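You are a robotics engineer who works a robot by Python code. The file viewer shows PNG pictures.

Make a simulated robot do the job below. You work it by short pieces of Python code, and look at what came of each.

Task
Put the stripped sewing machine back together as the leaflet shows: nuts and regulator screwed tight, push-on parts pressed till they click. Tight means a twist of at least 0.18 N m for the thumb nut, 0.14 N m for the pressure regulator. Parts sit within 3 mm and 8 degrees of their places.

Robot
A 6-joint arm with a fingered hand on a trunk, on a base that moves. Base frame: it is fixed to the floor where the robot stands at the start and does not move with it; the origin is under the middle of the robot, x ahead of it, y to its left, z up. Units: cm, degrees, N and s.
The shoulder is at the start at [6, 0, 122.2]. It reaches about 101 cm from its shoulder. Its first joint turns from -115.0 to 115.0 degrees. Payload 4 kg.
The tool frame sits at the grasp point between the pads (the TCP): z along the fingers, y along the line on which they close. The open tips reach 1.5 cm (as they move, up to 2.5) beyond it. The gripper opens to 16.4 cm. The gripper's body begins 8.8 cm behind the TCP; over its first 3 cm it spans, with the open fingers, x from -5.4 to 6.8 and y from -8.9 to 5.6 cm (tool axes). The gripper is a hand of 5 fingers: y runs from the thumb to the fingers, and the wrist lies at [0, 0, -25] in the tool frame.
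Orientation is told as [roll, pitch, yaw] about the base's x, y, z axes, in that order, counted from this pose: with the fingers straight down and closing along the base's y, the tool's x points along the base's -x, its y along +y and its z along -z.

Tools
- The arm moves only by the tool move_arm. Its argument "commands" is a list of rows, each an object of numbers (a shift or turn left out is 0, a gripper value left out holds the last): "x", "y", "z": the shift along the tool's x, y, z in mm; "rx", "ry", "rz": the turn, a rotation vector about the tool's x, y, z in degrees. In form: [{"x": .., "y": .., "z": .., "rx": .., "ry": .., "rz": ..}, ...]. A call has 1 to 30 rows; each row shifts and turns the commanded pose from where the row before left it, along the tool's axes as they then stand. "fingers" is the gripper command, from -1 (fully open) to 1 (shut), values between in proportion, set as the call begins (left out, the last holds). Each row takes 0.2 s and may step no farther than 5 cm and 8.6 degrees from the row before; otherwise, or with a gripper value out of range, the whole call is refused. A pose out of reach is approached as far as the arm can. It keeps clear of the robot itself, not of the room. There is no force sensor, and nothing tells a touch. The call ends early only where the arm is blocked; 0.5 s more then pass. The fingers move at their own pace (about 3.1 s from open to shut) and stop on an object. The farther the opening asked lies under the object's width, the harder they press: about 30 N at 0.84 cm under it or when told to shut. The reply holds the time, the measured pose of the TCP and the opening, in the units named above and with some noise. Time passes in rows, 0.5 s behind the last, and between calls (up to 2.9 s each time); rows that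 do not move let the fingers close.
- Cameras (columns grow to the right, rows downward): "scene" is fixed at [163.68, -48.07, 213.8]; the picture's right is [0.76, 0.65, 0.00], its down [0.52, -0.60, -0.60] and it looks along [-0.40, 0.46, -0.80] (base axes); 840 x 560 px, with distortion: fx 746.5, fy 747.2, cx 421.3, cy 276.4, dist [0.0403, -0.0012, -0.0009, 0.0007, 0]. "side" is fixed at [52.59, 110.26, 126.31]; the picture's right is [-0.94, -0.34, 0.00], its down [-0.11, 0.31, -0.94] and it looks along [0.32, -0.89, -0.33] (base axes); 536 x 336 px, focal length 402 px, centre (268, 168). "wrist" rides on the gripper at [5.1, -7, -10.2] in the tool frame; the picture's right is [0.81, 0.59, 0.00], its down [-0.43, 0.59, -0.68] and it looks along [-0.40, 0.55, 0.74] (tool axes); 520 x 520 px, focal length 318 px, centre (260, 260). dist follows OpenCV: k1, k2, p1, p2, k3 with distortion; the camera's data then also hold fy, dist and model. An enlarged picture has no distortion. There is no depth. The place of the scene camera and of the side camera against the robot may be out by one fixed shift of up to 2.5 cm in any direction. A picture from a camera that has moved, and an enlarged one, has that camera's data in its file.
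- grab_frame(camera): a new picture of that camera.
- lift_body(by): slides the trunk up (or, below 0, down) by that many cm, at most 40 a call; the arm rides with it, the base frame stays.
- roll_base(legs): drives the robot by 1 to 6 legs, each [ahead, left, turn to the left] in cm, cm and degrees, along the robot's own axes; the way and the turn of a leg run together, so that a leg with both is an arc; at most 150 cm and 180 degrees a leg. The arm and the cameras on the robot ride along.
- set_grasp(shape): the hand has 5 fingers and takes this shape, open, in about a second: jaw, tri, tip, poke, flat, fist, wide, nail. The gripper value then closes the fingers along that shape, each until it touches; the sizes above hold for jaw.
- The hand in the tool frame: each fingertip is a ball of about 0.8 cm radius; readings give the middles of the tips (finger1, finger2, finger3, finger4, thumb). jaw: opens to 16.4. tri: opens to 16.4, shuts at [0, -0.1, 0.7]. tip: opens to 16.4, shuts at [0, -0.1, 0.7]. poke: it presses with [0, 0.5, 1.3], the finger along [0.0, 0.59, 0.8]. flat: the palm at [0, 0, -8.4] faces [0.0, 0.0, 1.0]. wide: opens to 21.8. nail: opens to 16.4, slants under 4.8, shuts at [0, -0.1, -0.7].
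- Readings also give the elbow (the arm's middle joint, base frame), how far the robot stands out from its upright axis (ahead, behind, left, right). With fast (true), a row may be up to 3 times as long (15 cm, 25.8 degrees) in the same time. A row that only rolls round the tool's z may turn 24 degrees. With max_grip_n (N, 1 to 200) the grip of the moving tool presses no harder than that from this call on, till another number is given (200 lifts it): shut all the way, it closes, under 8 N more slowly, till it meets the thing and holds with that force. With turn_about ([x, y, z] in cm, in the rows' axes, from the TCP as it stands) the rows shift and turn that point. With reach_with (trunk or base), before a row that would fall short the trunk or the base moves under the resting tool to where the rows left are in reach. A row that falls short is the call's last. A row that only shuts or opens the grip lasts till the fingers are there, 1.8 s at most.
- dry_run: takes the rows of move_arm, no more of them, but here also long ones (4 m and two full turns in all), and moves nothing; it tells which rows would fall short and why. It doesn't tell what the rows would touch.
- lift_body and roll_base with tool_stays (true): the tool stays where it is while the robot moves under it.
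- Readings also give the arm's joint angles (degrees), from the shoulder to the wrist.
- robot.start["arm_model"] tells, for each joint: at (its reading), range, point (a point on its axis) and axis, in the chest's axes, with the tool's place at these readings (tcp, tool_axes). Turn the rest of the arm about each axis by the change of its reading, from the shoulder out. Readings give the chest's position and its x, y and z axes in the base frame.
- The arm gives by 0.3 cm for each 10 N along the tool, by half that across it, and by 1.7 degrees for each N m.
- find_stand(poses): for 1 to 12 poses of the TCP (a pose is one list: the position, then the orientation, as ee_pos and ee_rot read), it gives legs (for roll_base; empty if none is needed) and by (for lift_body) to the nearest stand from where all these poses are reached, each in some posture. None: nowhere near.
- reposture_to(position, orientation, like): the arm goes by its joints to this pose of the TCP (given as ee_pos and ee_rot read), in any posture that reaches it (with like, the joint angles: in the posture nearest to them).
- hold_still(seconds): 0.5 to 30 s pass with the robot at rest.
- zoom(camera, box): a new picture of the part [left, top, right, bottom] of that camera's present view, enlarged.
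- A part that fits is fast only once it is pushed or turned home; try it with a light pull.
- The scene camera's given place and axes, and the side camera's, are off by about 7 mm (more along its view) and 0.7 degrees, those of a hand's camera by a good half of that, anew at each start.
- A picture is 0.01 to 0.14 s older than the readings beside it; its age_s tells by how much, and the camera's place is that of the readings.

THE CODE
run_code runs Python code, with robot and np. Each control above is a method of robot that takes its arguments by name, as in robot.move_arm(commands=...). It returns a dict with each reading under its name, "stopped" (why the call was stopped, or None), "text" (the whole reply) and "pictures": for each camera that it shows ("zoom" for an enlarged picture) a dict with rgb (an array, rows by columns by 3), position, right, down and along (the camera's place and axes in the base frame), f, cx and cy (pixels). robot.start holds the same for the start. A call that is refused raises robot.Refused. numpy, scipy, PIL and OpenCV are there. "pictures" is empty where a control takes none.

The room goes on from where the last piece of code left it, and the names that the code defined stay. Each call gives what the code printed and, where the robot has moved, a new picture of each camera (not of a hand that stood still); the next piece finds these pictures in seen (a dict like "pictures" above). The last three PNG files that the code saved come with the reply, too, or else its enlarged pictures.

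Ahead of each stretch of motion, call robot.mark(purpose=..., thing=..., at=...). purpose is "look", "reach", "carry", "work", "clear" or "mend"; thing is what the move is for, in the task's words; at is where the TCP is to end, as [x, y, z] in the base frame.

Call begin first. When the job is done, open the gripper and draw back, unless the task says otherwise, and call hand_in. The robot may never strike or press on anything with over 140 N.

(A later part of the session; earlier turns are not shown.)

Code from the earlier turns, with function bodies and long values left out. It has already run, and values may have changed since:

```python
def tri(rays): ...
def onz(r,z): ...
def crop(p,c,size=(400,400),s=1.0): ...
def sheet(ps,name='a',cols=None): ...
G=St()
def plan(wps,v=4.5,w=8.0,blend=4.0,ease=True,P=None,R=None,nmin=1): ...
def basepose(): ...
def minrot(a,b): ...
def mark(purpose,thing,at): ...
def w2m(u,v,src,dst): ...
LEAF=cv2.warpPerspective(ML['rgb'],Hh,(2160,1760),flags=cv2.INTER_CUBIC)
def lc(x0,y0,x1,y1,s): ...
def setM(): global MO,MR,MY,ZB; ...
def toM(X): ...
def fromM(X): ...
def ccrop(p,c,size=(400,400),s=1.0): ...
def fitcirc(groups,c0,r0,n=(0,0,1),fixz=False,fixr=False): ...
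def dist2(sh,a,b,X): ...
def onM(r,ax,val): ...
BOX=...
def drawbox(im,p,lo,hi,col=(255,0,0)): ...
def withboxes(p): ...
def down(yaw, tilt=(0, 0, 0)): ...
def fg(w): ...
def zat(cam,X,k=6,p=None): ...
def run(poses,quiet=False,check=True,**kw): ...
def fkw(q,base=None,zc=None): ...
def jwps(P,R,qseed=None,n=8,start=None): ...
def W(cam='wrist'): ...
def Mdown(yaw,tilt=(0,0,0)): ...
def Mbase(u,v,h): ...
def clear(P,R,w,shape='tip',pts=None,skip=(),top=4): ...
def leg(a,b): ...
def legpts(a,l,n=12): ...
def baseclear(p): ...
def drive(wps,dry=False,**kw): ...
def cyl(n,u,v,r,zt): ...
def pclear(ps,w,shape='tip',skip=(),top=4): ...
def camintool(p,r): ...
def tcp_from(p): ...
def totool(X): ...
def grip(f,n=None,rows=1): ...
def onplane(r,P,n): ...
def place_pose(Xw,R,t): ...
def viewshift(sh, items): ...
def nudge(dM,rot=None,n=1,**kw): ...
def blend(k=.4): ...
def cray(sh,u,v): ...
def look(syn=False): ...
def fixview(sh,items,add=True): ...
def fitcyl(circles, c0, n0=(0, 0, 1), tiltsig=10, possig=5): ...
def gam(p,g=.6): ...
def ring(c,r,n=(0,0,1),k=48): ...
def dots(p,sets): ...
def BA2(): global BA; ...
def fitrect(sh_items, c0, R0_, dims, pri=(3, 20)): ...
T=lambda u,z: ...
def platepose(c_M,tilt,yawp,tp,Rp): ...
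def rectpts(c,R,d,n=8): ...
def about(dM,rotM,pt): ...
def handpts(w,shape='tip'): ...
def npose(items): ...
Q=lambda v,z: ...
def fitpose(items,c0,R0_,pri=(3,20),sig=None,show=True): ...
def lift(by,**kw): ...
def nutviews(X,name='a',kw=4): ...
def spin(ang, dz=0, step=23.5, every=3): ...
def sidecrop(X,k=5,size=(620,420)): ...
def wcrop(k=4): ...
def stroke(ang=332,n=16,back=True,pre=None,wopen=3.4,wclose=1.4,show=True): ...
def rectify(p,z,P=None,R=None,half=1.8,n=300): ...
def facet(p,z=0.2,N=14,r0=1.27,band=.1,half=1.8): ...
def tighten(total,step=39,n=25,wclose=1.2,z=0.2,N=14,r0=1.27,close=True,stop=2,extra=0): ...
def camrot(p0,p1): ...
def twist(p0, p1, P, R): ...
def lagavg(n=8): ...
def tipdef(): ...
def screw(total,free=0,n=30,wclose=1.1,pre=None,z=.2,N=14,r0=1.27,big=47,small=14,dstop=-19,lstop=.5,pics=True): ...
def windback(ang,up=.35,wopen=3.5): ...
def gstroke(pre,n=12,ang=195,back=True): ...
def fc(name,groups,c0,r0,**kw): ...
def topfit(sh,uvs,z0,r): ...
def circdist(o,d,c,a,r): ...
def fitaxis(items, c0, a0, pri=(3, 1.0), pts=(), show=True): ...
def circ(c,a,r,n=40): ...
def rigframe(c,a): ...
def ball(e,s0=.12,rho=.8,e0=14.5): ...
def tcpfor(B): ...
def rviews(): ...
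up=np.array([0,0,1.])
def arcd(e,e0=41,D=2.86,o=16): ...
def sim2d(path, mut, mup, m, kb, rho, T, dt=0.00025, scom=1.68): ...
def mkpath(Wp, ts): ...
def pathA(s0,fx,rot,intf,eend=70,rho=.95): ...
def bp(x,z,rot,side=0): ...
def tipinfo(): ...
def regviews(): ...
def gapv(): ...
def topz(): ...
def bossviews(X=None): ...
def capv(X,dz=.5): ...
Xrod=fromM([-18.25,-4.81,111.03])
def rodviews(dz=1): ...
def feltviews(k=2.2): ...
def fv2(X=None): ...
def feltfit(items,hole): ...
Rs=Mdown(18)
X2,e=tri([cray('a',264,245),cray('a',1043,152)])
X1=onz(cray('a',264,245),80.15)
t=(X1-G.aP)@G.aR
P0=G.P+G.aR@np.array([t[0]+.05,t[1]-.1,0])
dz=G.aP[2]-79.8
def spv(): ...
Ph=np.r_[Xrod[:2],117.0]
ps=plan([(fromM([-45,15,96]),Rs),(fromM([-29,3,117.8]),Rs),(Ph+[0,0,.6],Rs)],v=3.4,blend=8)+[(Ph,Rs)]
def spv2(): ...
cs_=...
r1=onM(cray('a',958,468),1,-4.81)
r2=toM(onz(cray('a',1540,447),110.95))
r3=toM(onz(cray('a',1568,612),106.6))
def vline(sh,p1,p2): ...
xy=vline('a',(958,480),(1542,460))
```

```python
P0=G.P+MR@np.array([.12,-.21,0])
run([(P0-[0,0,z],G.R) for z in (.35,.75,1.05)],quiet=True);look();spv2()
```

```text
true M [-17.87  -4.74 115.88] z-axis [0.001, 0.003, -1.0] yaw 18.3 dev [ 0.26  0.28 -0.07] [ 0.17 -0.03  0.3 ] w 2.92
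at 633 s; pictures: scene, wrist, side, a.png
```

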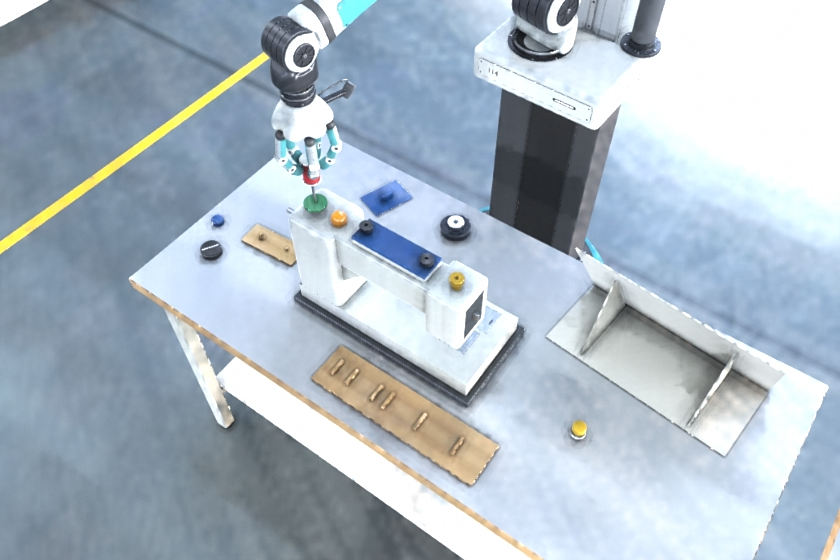

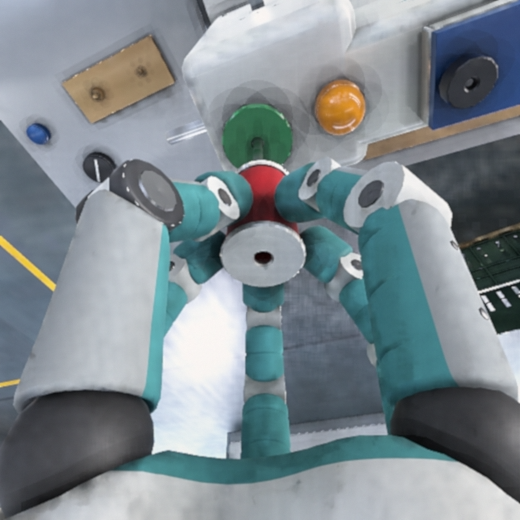

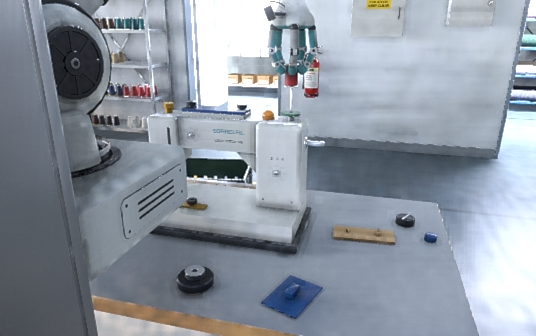

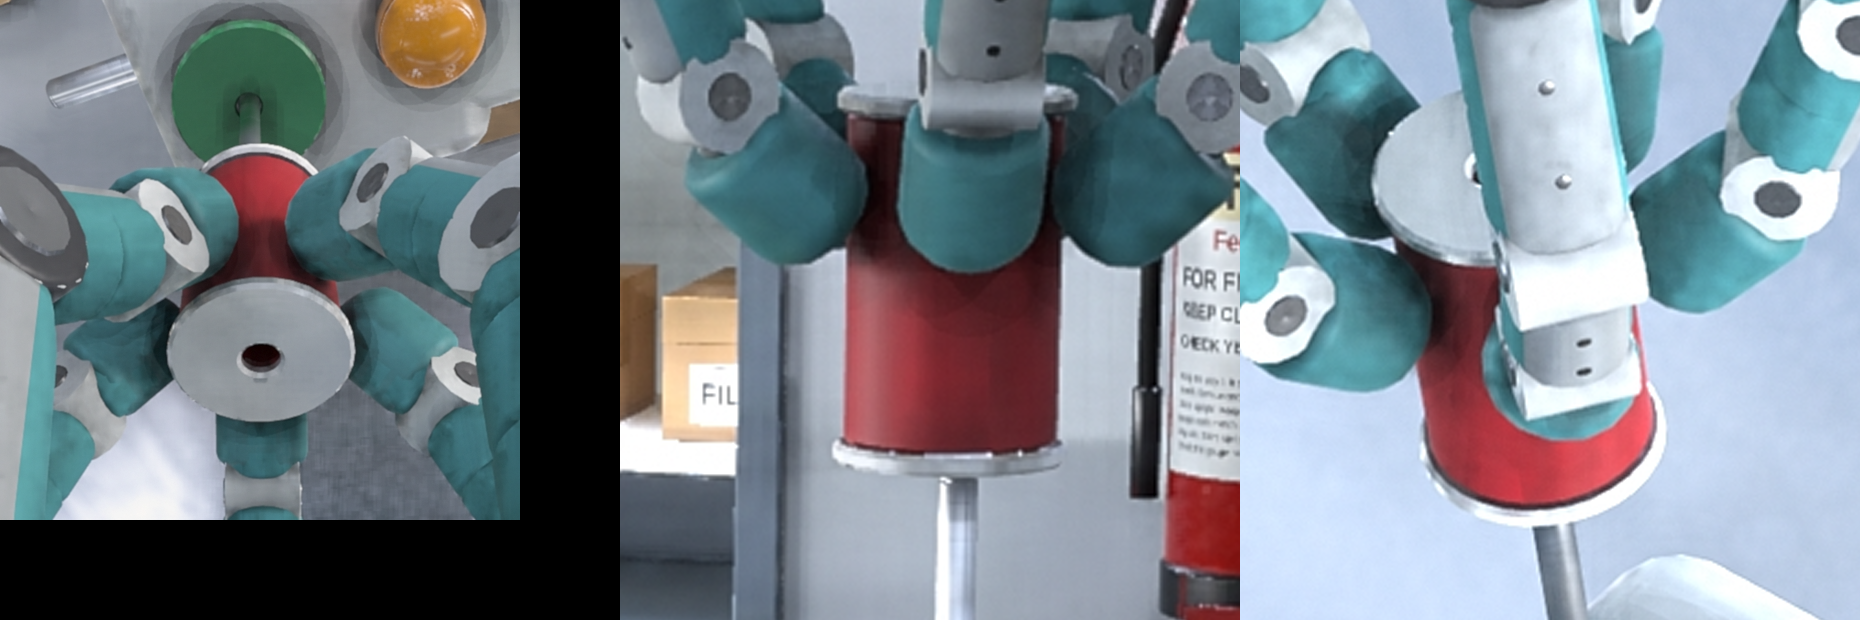

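```python
cs_,_=fc('spool bottom',[('a',[(833,455),(847,467),(887,473),(945,477),(1012,474),(1050,467),(1061,459),(1420,452),(1439,493),(1479,518),(1533,527),(1593,517),(1643,482),(1666,430)])],G.aP-[0,0,4.8],1.78,fixr=True)
print(toM(np.r_[xy,111])-toM(cs_))
pw=onz(cray('a',249,104),104.8);print('wrist: pin',((pw-G.aP)@G.aR).round(2),toM(pw)-toM(G.aP))
cw,_=fc('spool bottom w',[('a',[(203,170),(225,152),(260,143),(295,150),(316,166)])],G.aP-[0,0,4.75],1.78,fixr=True,fixz=True);print(toM(pw)-toM(cw))
```

```text
spool bottom [-18.13  -4.9  111.1 ] 1.78 0.102
[-0.07 -0.06 -0.1 ]
wrist: pin [-0.25 -0.06 11.08] [ -0.25   0.01 -11.08]
spool bottom w [-17.86  -4.9  111.13] 1.78 0.017
[-0.25  0.17 -6.33]
at 633 s; pictures: none, as the robot has not moved
```

```python
P0=G.P+MR@np.array([-.11,0,0])
run([(P0-[0,0,z],G.R) for z in (-.05,0,.2,.5,.9)],quiet=True);look();print(G.r['fingertips']);spv2()
```

```text
true M [-18.08  -4.68 114.96] z-axis [-0.0, 0.003, -1.0] yaw 18.4 dev [ 0.16  0.34 -0.09] [0.19 0.01 0.36] w 2.86
[[2.14, -0.59, 0.64], [1.32, 1.79, 0.85], [-1.27, 1.94, 0.55], [-2.24, -0.69, 0.7], [-0.01, -2.2, 0.61]]
at 634 s; pictures: scene, wrist, side, a.png
```

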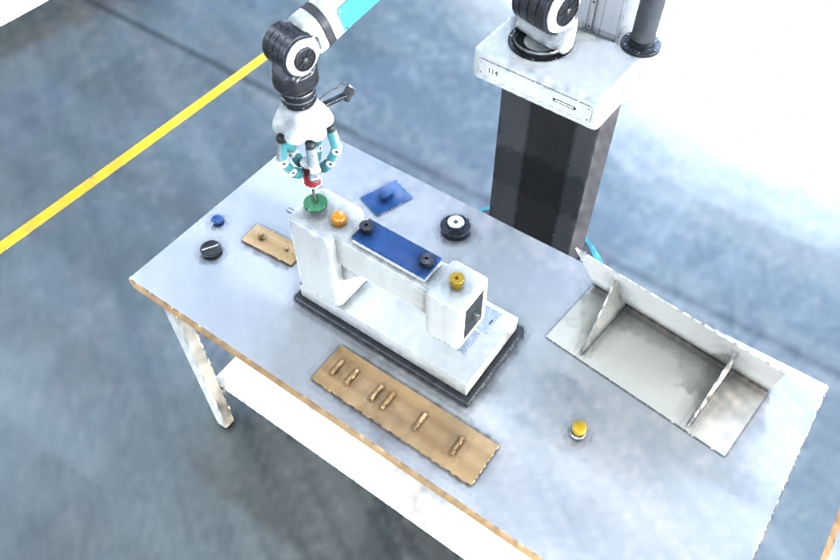

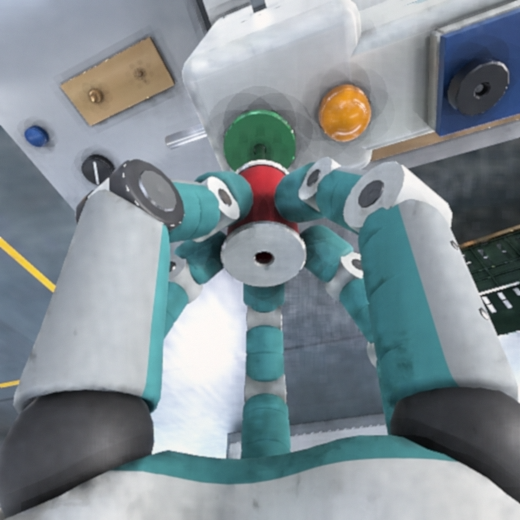

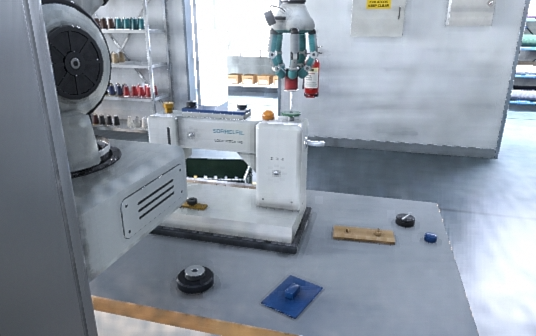

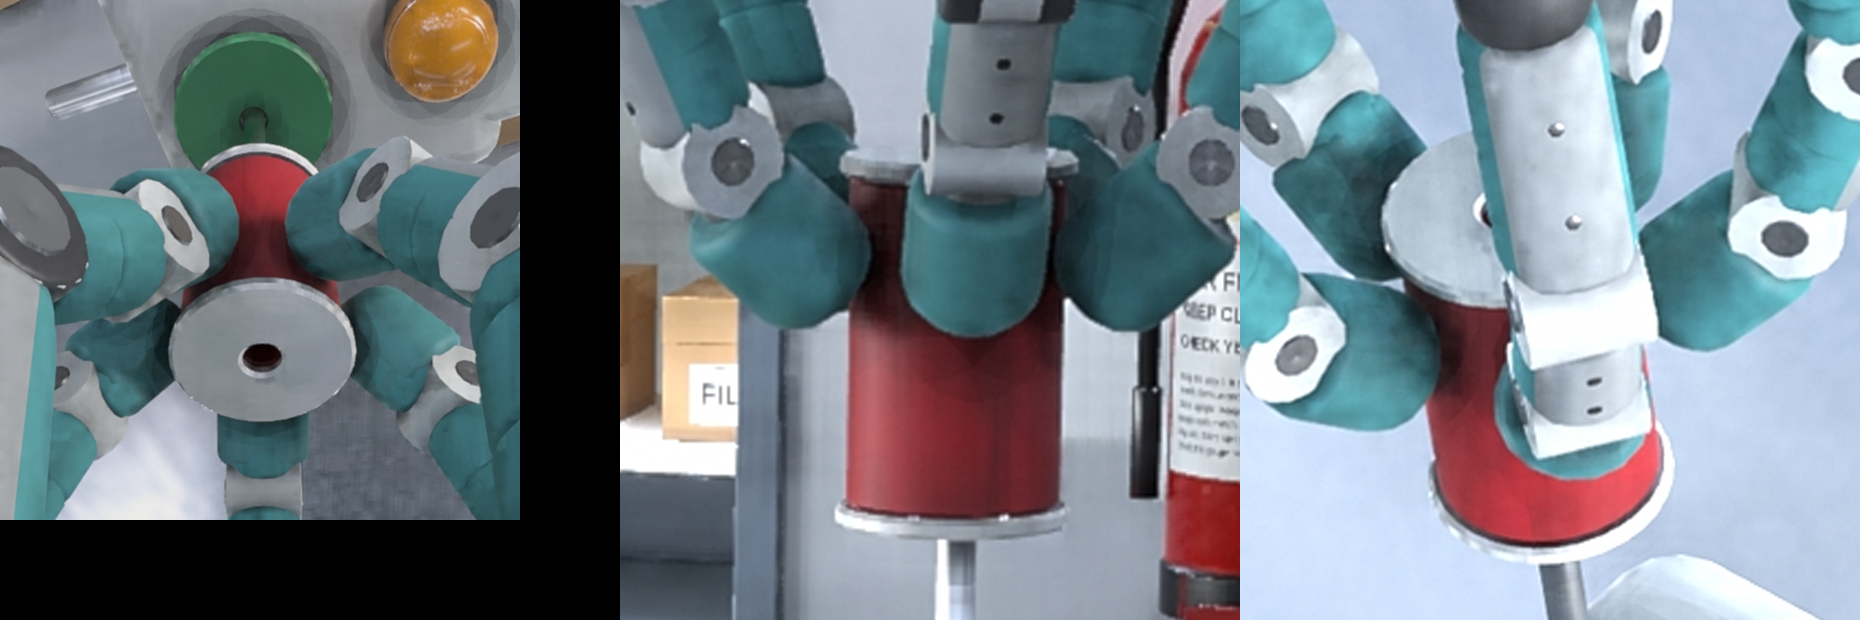

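```python
P0=G.P+MR@np.array([-.04,0,0])
run([(P0-[0,0,z],G.R) for z in (.7,1.9,3.2,4.3,4.95,5.25)],quiet=True);look()
mark('clear','red spool',np.r_[P0[:2],114])
run([(G.P,G.R)]*2+[(G.P+[0,0,z],G.R) for z in (.8,2.3,3.7,4.3)],quiet=True,fingers=fg(5.2));look()
X=fromM([-18.25,-4.81,107]);S=[circ(fromM([-18.25,-4.81,104.8]),up,1.78),circ(fromM([-18.25,-4.81,110.2]),up,1.78)]
sheet([gam(zat('wrist',X,2.5,G.w),.9),dots(crop(zat('side',X,6),X+[0,0,.6],(620,620),2.7),S),dots(crop(zat('scene',X,6),X,(620,620),2.2),S)],'a')
```

```text
true M [-18.15  -4.72 109.54] z-axis [-0.0, 0.001, -1.0] yaw 18.4 dev [ 0.13  0.3  -0.26] [0.06 0.02 0.43] w 2.89
  true M [-18.26  -4.81 113.85] z-axis [0.0, 0.002, -1.0] yaw 18.4 dev [ 0.02  0.21 -0.25] [ 0.1  -0.01  0.44] w 5.17
at 638 s; pictures: scene, wrist, side, a.png
```

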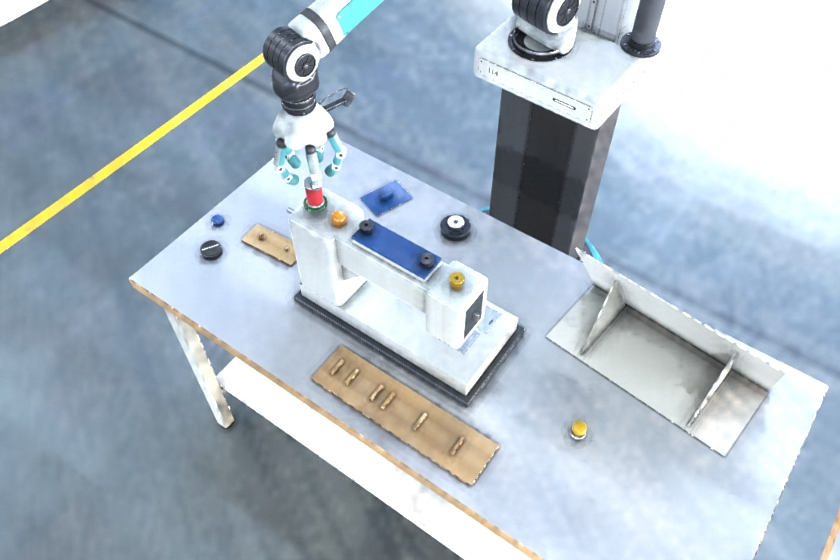

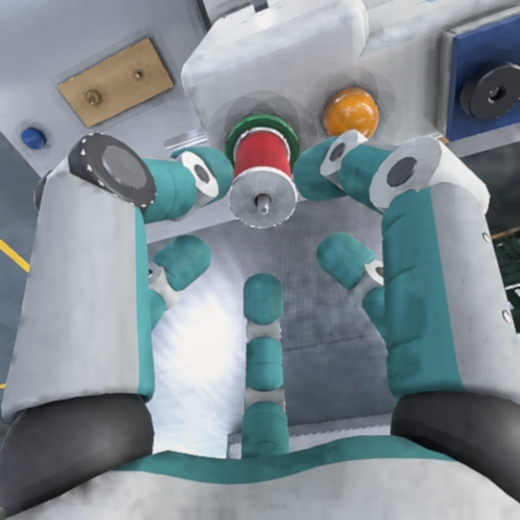

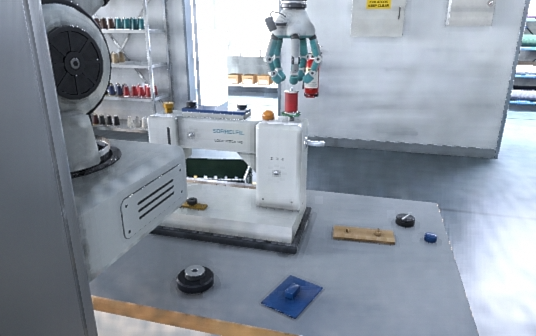

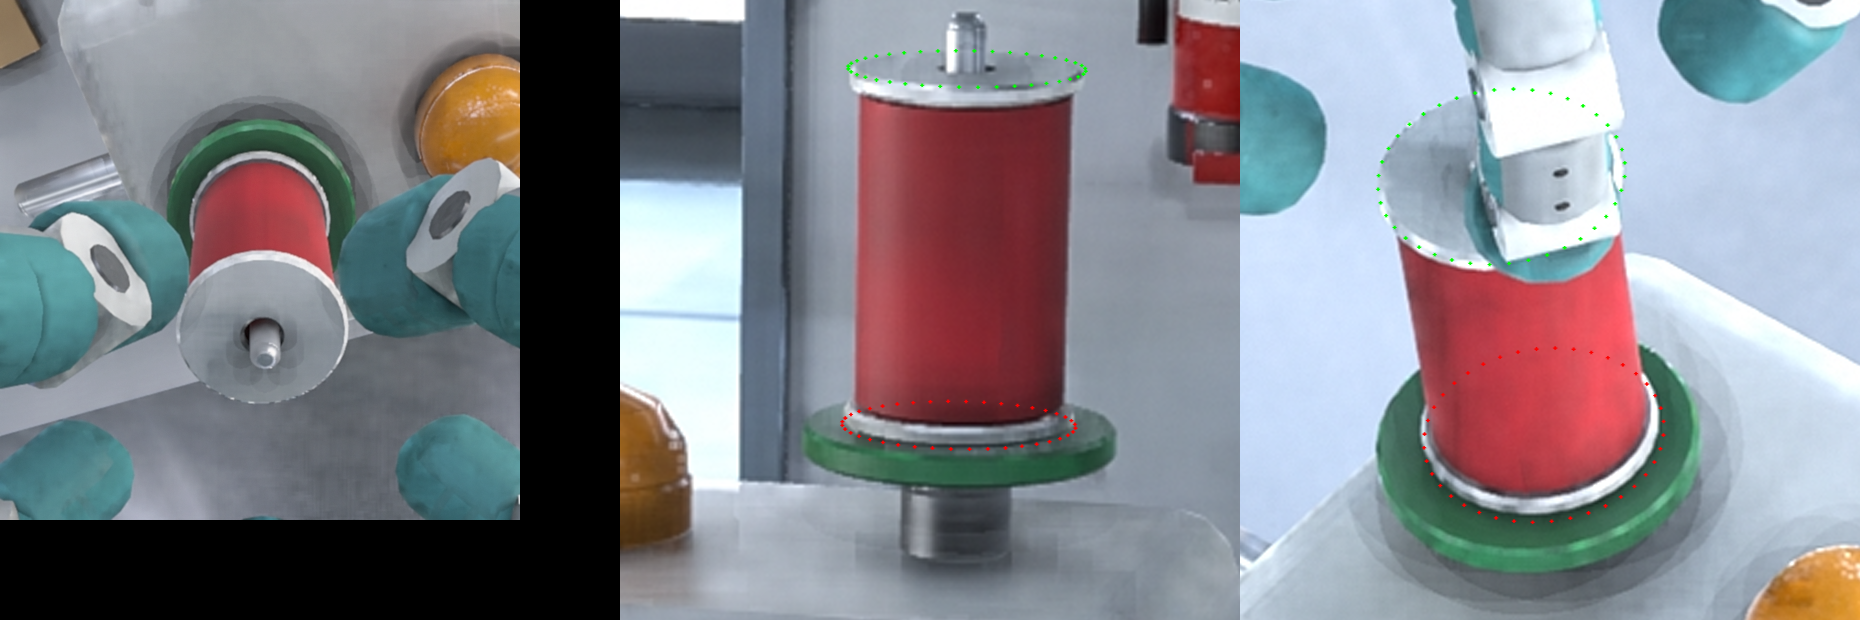

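```python
BOX['spstud']=([-20.1,-6.65,102.8],[-16.4,-3.0,111.1]);BOX.pop('spool',None)
Xw=fromM([-5.57,27.48,76.5]);Xsh=fromM([-24.5,-4.7,97.4]);Xbc=fromM([-54.42,-4.2,75.6])
sheet([crop(zat('side',Xw,6),Xw,(620,480),2.3),crop(zat('scene',Xw,6),Xw,(620,480),2.0),dict(G.zWheel),
       crop(zat('side',Xsh,6),Xsh,(620,480),3.4),crop(zat('scene',Xsh,6),Xsh,(620,480),3),gam(zat('wrist',Xsh,4,G.w),.9)],'a',3)
sheet([crop(zat('side',Xbc,6),Xbc,(520,420),4),crop(zat('scene',Xbc,6),Xbc,(520,420),4),zat('wrist',Xbc,6,G.w)],'b')
```

```text
at 638 s; pictures: a.png, b.png
```

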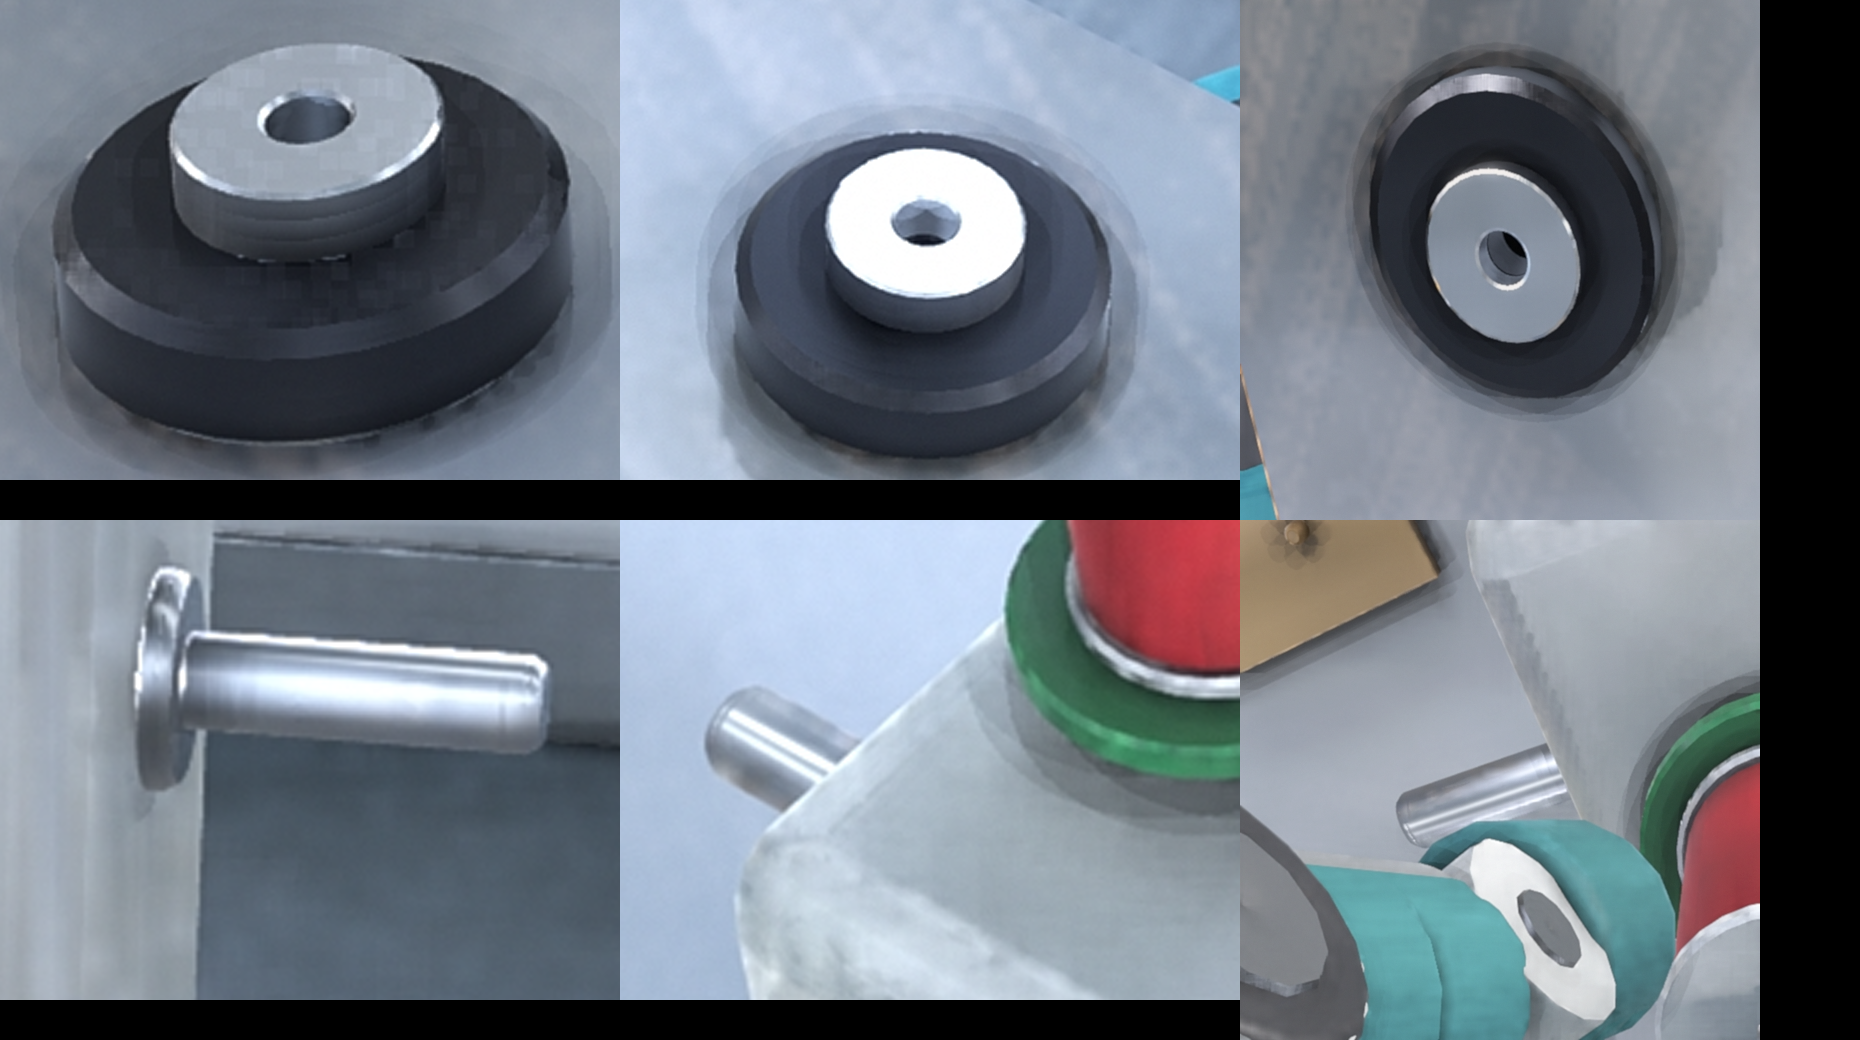

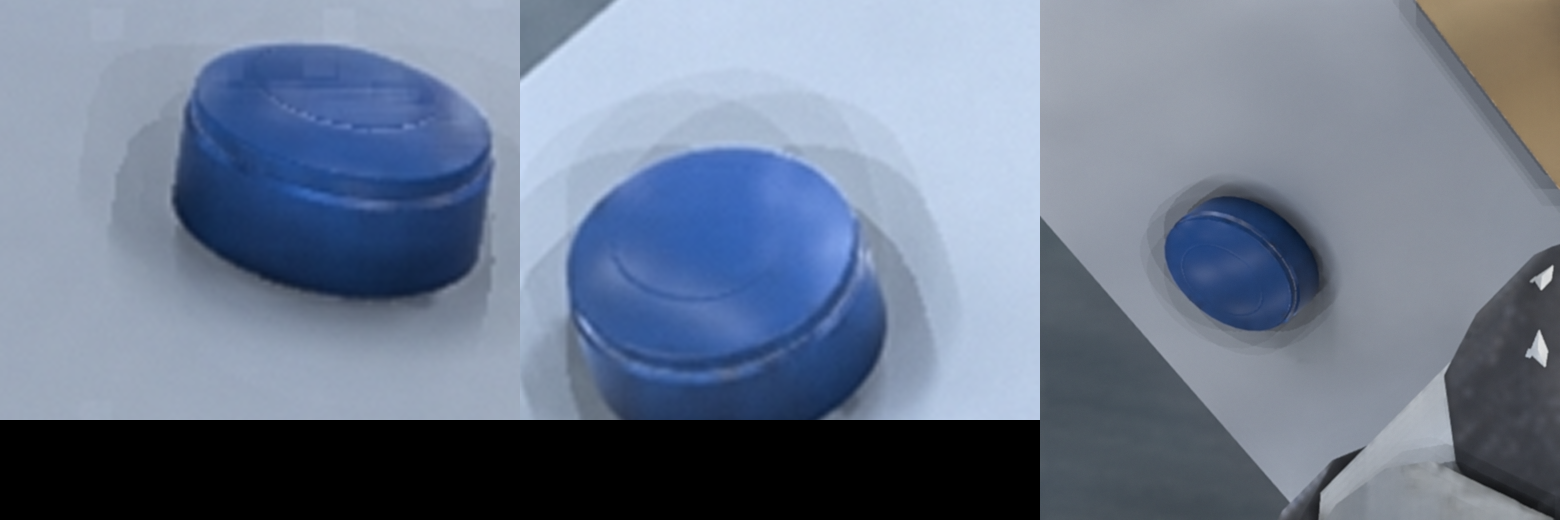

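```python
U=MR@np.array([1.,0,0]);V=MR@np.array([0,1.,0])
hub,rh=fc('hub top',[('a',[(171,135),(195,88),(260,52),(330,43),(400,57),(441,105),(420,155),(360,190),(280,200),(210,185),(826,220),(850,172),(925,148),(1000,172),(1026,225),(995,280),(925,298),(855,275)])],Xw+[0,0,1.5],2)
fc('hub base',[('a',[(175,205),(210,245),(290,262),(380,243),(435,200),(830,275),(870,320),(925,333),(985,315),(1020,278)])],Xw+[0,0,.5],2)
fc('wheel top flat',[('a',[(72,205),(95,265),(180,315),(290,328),(420,300),(520,235),(548,175),(750,270),(780,345),(850,382),(925,390),(1010,375),(1075,325),(1098,260)])],Xw+[0,0,.5],3.5)
fc('wheel chamfer low',[('a',[(55,250),(75,300),(160,345),(270,358),(420,332),(530,265),(568,205),(736,290),(770,365),(850,405),(925,413),(1010,398),(1085,345),(1111,280)])],Xw,3.8)
fc('wheel bottom',[('a',[(65,345),(110,400),(200,435),(290,441),(420,413),(520,355),(568,290),(745,375),(790,425),(860,452),(930,458),(1010,443),(1080,395)])],Xw-[0,0,1.5],3.8)
fc('bore',[('a',[(265,120),(290,97),(330,95),(350,112),(335,136),(295,144),(893,222),(925,201),(960,222),(925,245)])],hub,.65)
ce,re=fc('shaft end',[('a',[(528,655),(545,680),(547,715),(530,752),(705,740),(712,705),(745,686),(1397,800),(1410,792),(1402,828),(1418,848)])],fromM([-27,-4.8,97.4]),.6,n=U)
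cc_,rc_=fc('collar',[('a',[(175,567),(200,610),(193,735),(168,789)])],fromM([-22.5,-4.8,97.4]),1.35,n=U,fixz=True)
for p in [(190,633),(190,728),(520,655),(515,753),(140,680),(183,680),(550,700)]: print(p,onM(cray('a',*p),1,-4.8).round(2))
fc('bcap top',[('b',[(193,90),(230,52),(300,44),(400,62),(470,105),(491,140),(460,172),(380,184),(280,168),(215,130),(569,270),(610,190),(730,148),(820,175),(858,235),(820,310),(720,358),(630,345)])],Xbc+[0,0,.6],1.5)
fc('bcap bot',[('b',[(173,200),(200,245),(280,283),(370,298),(450,285),(478,250),(885,325),(860,380),(815,415)])],Xbc-[0,0,.8],1.5)
```

```text
hub top [-5.58 27.48 77.95] 2.009 0.063
hub base [-5.57 27.48 76.88] 1.979 0.056
wheel top flat [-5.59 27.41 76.83] 3.505 0.138
wheel chamfer low [-5.58 27.42 76.5 ] 3.809 0.145
wheel bottom [-5.57 27.41 75.14] 3.822 0.1
bore [-5.57 27.46 77.96] 0.64 0.04
shaft end [-26.7   -4.97  97.32] 0.715 0.085
collar [-22.5   -3.83  97.77] 1.526 0.029
(190, 633) [-22.45  -4.8   97.91]
(190, 728) [-22.49  -4.8   96.7 ]
(520, 655) [-26.5   -4.8   97.94]
(515, 753) [-26.5  -4.8  96.7]
(140, 680) [-21.85  -4.8   97.27]
(183, 680) [-22.38  -4.8   97.31]
(550, 700) [-26.89  -4.8   97.4 ]
bcap top [-54.41  -4.19  76.19] 1.442 0.074
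bcap bot [-54.42  -4.15  74.89] 1.436 0.086
at 638 s; pictures: none, as the robot has not moved
```

```python
import inspect
names=['Z','zat','W','crop','sheet','cray','ray','corr','onz','onM','tri','proj','dots','circ','fc','fitrect','fitpose','fitaxis','look','blend','sync','Mdown','rv','about','place_pose','plan','run','go','nudge','jwps','grip','fg','mark','lift','drive','Mbase','ik','chk','basepose','clear','pclear','toM','fromM']
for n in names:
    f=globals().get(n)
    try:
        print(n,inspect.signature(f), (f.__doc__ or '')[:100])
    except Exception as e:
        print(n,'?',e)
print(BOX)
print(type(LEAF), getattr(LEAF,'shape',None))
from PIL import Image
try:
    Image.fromarray(LEAF).save('leaf.png')
except Exception as e:
    LEAF.save('leaf.png')
```

```text
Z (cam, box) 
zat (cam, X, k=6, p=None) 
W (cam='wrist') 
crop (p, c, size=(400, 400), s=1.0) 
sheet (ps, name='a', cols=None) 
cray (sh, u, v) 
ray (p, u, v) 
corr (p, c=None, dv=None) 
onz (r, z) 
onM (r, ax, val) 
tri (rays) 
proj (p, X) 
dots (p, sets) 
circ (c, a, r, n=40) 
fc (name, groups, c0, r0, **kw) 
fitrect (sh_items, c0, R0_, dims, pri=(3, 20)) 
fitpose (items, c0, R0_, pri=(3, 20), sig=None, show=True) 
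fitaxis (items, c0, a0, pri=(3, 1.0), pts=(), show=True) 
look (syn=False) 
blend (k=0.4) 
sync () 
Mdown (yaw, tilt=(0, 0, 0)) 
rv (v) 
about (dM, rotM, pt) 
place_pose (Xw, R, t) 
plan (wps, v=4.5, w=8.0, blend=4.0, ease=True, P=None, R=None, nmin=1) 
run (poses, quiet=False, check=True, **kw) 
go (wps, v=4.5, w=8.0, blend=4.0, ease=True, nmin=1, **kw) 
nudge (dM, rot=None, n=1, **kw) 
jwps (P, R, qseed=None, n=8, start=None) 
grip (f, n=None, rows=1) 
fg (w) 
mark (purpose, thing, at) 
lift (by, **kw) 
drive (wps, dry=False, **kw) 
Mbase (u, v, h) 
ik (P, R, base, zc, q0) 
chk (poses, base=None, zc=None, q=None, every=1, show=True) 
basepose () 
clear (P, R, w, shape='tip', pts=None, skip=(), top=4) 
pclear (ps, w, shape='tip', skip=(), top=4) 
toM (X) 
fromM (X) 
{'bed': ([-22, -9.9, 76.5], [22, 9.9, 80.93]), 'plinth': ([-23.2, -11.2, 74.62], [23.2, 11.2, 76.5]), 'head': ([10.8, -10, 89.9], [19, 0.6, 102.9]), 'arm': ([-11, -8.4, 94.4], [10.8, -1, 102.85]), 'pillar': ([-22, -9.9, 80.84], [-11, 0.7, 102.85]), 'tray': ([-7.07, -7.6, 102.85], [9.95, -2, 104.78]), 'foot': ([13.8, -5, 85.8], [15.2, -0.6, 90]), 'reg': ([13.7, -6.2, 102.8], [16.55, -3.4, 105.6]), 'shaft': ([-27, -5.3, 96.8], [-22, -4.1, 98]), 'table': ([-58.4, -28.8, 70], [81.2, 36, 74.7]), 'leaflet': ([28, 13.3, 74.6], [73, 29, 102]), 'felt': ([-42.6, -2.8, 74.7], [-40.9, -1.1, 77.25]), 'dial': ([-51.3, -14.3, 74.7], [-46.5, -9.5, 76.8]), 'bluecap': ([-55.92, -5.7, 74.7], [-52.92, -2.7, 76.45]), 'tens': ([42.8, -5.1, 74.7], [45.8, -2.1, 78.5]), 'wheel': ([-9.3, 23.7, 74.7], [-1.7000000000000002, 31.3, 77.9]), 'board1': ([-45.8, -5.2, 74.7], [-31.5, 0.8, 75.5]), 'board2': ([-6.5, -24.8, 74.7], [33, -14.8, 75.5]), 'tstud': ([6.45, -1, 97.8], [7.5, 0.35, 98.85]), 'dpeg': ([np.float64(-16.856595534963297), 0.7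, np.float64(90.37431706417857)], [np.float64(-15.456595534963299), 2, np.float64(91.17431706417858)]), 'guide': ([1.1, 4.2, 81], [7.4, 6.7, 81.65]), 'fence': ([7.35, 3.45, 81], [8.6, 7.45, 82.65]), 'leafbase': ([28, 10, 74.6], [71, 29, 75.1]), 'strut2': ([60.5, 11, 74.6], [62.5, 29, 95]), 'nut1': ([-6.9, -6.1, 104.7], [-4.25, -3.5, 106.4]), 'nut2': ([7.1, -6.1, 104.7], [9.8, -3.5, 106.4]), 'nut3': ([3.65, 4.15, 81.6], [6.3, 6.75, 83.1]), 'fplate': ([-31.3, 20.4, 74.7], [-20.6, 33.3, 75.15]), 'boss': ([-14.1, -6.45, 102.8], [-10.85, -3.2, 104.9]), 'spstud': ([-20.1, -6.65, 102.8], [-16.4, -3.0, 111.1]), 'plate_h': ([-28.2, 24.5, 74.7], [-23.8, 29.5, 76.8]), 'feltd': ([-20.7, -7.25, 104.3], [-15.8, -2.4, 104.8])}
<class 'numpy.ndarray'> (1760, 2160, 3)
at 638 s; pictures: none, as the robot has not moved
```

View leaf.png

```text
The path leaf.png is not an absolute path, it should start with `/`. Maybe you meant /leaf.png?
```

```python
import os
print(os.getcwd())
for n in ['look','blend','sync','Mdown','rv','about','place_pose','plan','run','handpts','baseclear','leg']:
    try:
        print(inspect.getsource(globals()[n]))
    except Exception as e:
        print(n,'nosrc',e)
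Image.fromarray(LEAF).resize((1620,1320)).save('leaf.png')
```

```text
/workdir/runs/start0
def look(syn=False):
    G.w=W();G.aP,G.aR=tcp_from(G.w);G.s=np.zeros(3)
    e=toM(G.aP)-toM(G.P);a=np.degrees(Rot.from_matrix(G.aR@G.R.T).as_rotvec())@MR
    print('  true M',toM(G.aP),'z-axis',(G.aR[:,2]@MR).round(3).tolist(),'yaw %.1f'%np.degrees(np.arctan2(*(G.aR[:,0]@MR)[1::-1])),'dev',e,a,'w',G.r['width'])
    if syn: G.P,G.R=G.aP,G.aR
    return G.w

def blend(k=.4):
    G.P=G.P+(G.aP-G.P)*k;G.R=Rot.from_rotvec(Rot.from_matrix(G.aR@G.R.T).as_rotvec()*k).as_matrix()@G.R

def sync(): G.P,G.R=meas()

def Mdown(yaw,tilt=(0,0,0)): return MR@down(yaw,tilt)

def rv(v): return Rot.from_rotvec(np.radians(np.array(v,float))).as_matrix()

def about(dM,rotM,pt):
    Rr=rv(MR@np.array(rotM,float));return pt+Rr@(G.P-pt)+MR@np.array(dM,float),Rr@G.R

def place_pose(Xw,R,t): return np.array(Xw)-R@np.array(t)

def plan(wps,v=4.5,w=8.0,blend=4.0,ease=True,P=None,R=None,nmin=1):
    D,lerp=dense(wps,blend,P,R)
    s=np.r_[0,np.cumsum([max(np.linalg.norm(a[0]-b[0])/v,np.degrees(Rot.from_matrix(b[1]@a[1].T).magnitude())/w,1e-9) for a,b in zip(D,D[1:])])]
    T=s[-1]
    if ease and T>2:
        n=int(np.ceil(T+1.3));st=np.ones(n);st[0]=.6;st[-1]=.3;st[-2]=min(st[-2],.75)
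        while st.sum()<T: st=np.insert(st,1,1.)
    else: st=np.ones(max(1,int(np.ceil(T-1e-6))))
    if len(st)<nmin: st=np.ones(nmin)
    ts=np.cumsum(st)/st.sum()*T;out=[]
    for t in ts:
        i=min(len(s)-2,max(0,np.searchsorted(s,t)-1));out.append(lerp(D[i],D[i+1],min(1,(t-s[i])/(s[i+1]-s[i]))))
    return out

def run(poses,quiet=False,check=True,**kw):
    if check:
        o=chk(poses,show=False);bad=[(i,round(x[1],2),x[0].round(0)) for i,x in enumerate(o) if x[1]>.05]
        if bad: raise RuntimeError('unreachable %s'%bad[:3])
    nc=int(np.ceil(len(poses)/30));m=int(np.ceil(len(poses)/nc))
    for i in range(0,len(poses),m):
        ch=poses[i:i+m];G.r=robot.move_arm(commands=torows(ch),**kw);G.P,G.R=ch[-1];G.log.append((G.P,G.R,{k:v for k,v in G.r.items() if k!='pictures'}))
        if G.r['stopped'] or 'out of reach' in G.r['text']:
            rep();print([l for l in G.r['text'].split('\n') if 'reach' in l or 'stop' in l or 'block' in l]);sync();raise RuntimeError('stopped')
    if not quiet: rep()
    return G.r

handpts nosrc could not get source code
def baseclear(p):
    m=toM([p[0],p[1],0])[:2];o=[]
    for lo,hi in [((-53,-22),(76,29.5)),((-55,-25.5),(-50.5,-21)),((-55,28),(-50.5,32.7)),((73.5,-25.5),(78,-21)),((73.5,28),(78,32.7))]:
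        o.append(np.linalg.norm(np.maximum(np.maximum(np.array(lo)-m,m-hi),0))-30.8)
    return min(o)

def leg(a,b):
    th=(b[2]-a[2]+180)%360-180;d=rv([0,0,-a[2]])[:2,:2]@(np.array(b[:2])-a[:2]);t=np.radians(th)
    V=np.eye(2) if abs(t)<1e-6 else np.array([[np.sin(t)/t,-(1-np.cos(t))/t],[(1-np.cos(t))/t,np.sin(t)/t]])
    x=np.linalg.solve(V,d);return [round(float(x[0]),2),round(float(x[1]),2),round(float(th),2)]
at 638 s; pictures: leaf.png
```

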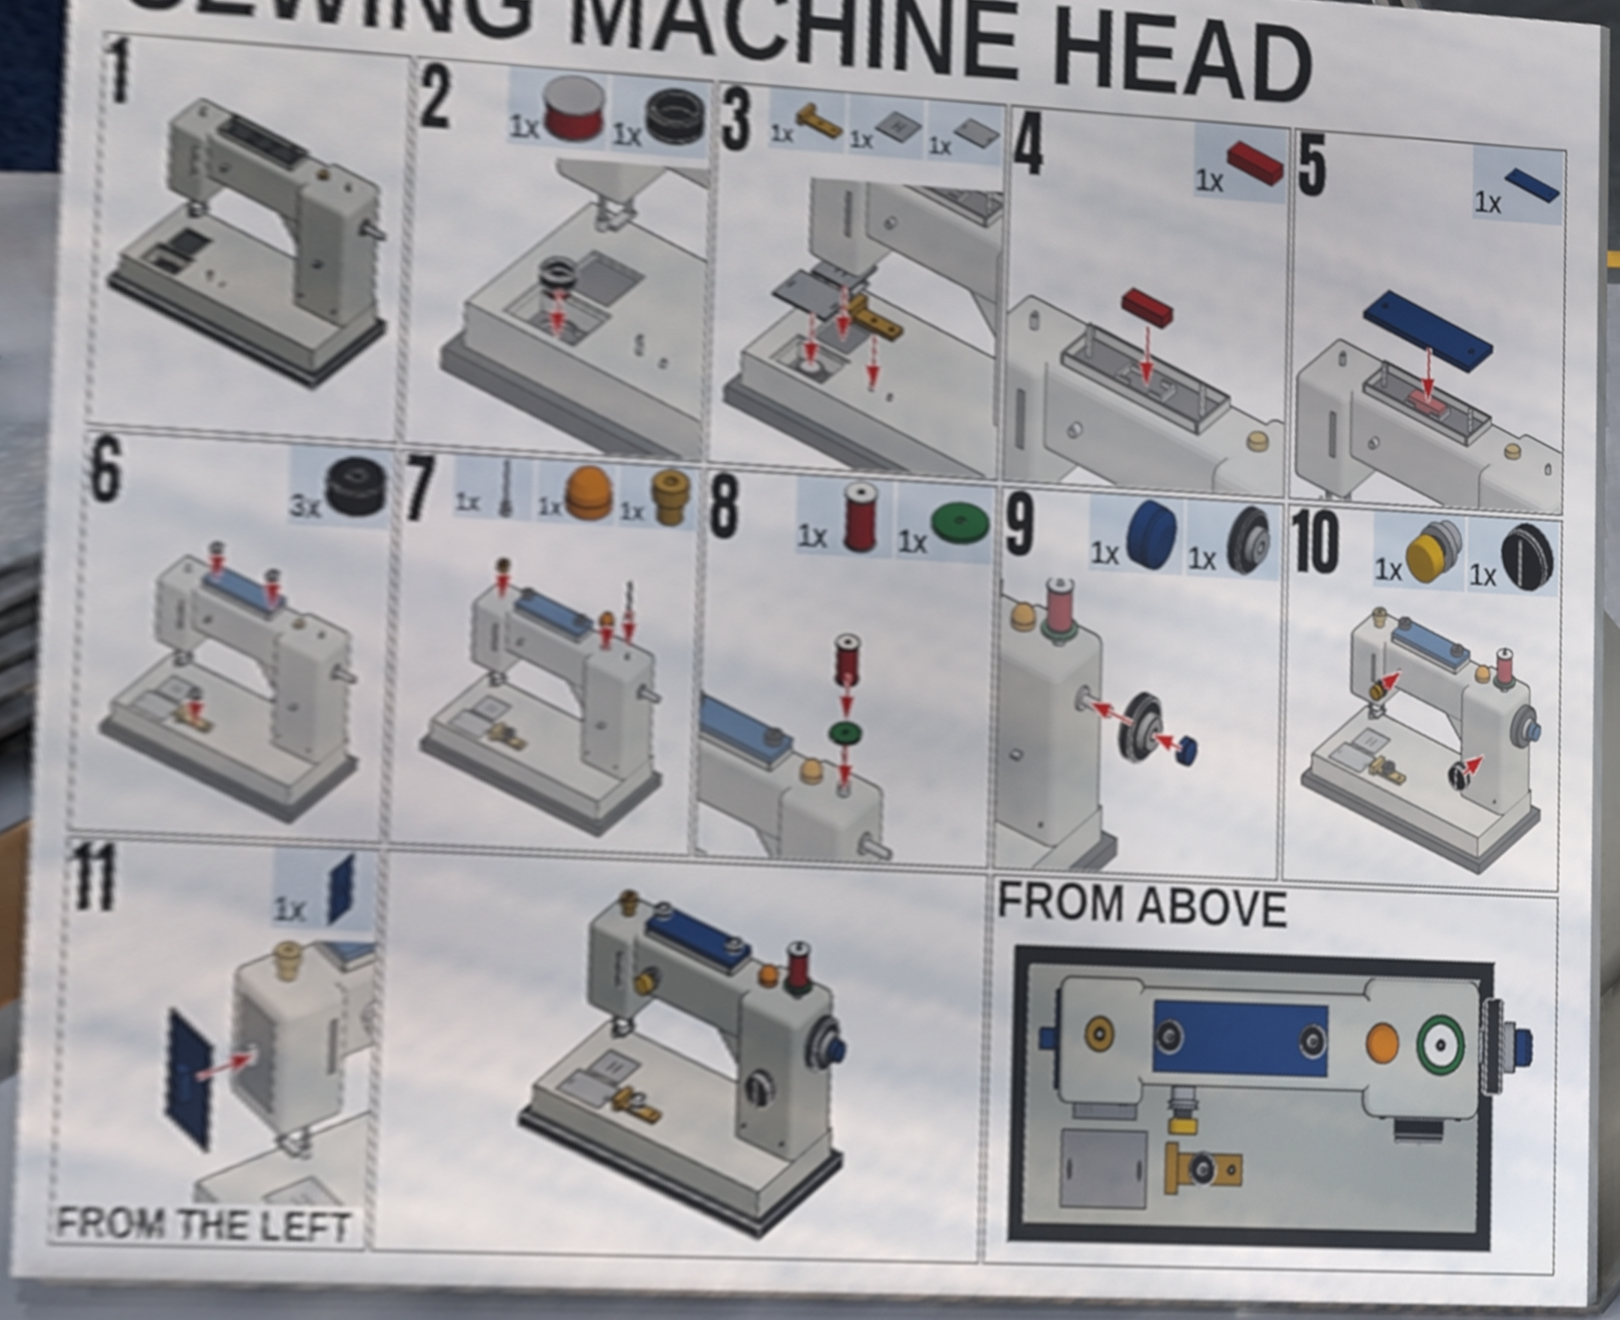

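```python
sc=W('scene');si=W('side');wr=look()
sheet([sc,si],'a',2)
sheet([crop(wr,(260,260),(900,900),1.73)],'b')
sheet([zat('scene',fromM([-5.57,27.45,76.5]),6),zat('side',fromM([-5.57,27.45,76.5]),6),zat('scene',fromM([-24,-4.8,97.3]),6),zat('side',fromM([-24,-4.8,97.3]),6)],'c',2)
print(G.r['joint angles'],basepose())
print(robot.start['arm_model'])
```

```text
true M [-18.26  -4.81 113.85] z-axis [0.0, 0.002, -1.0] yaw 18.4 dev [ 0.02  0.21 -0.25] [ 0.1  -0.01  0.44] w 5.17
[10.8, 36.5, 0.0, 71.7, 0.0, 71.7, -30.9] (array([ 89.29,  84.49, -86.51]), 121.97)
{'at': [14.11, 0.84, 0.0, 109.49, -0.03, 69.66, -104.07], 'range': [[-112.0, 112.0], [-18.0, 155.0], [0.0, 0.0], [2.0, 147.0], [-164.0, 164.0], [-81.0, 81.0], [-172.0, 172.0]], 'point': [[5.91, -0.06, -9.96], [5.9, -0.07, 0.04], [6.04, -0.11, 10.62], [10.15, -1.16, 35.26], [23.23, -4.45, 34.42], [48.23, -10.73, 24.89], [48.24, -10.72, 17.89]], 'axis': [[0.0008, 0.0006, -1.0], [0.2437, 0.9699, 0.0007], [0.0, 0.0, 0.0], [0.2437, 0.9699, 0.0007], [0.9097, -0.2283, -0.3468], [0.2435, 0.9699, 0.0003], [0.0008, 0.0001, -1.0]], 'slides': [False, False, False, False, False, False, False], 'tcp': [48.26, -10.72, -0.11], 'tool_axes': [[-1.0, 0.0004, -0.0008], [0.0004, 1.0, 0.0001], [0.0008, 0.0001, -1.0]]}
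at 638 s; pictures: a.png, b.png, c.png
```

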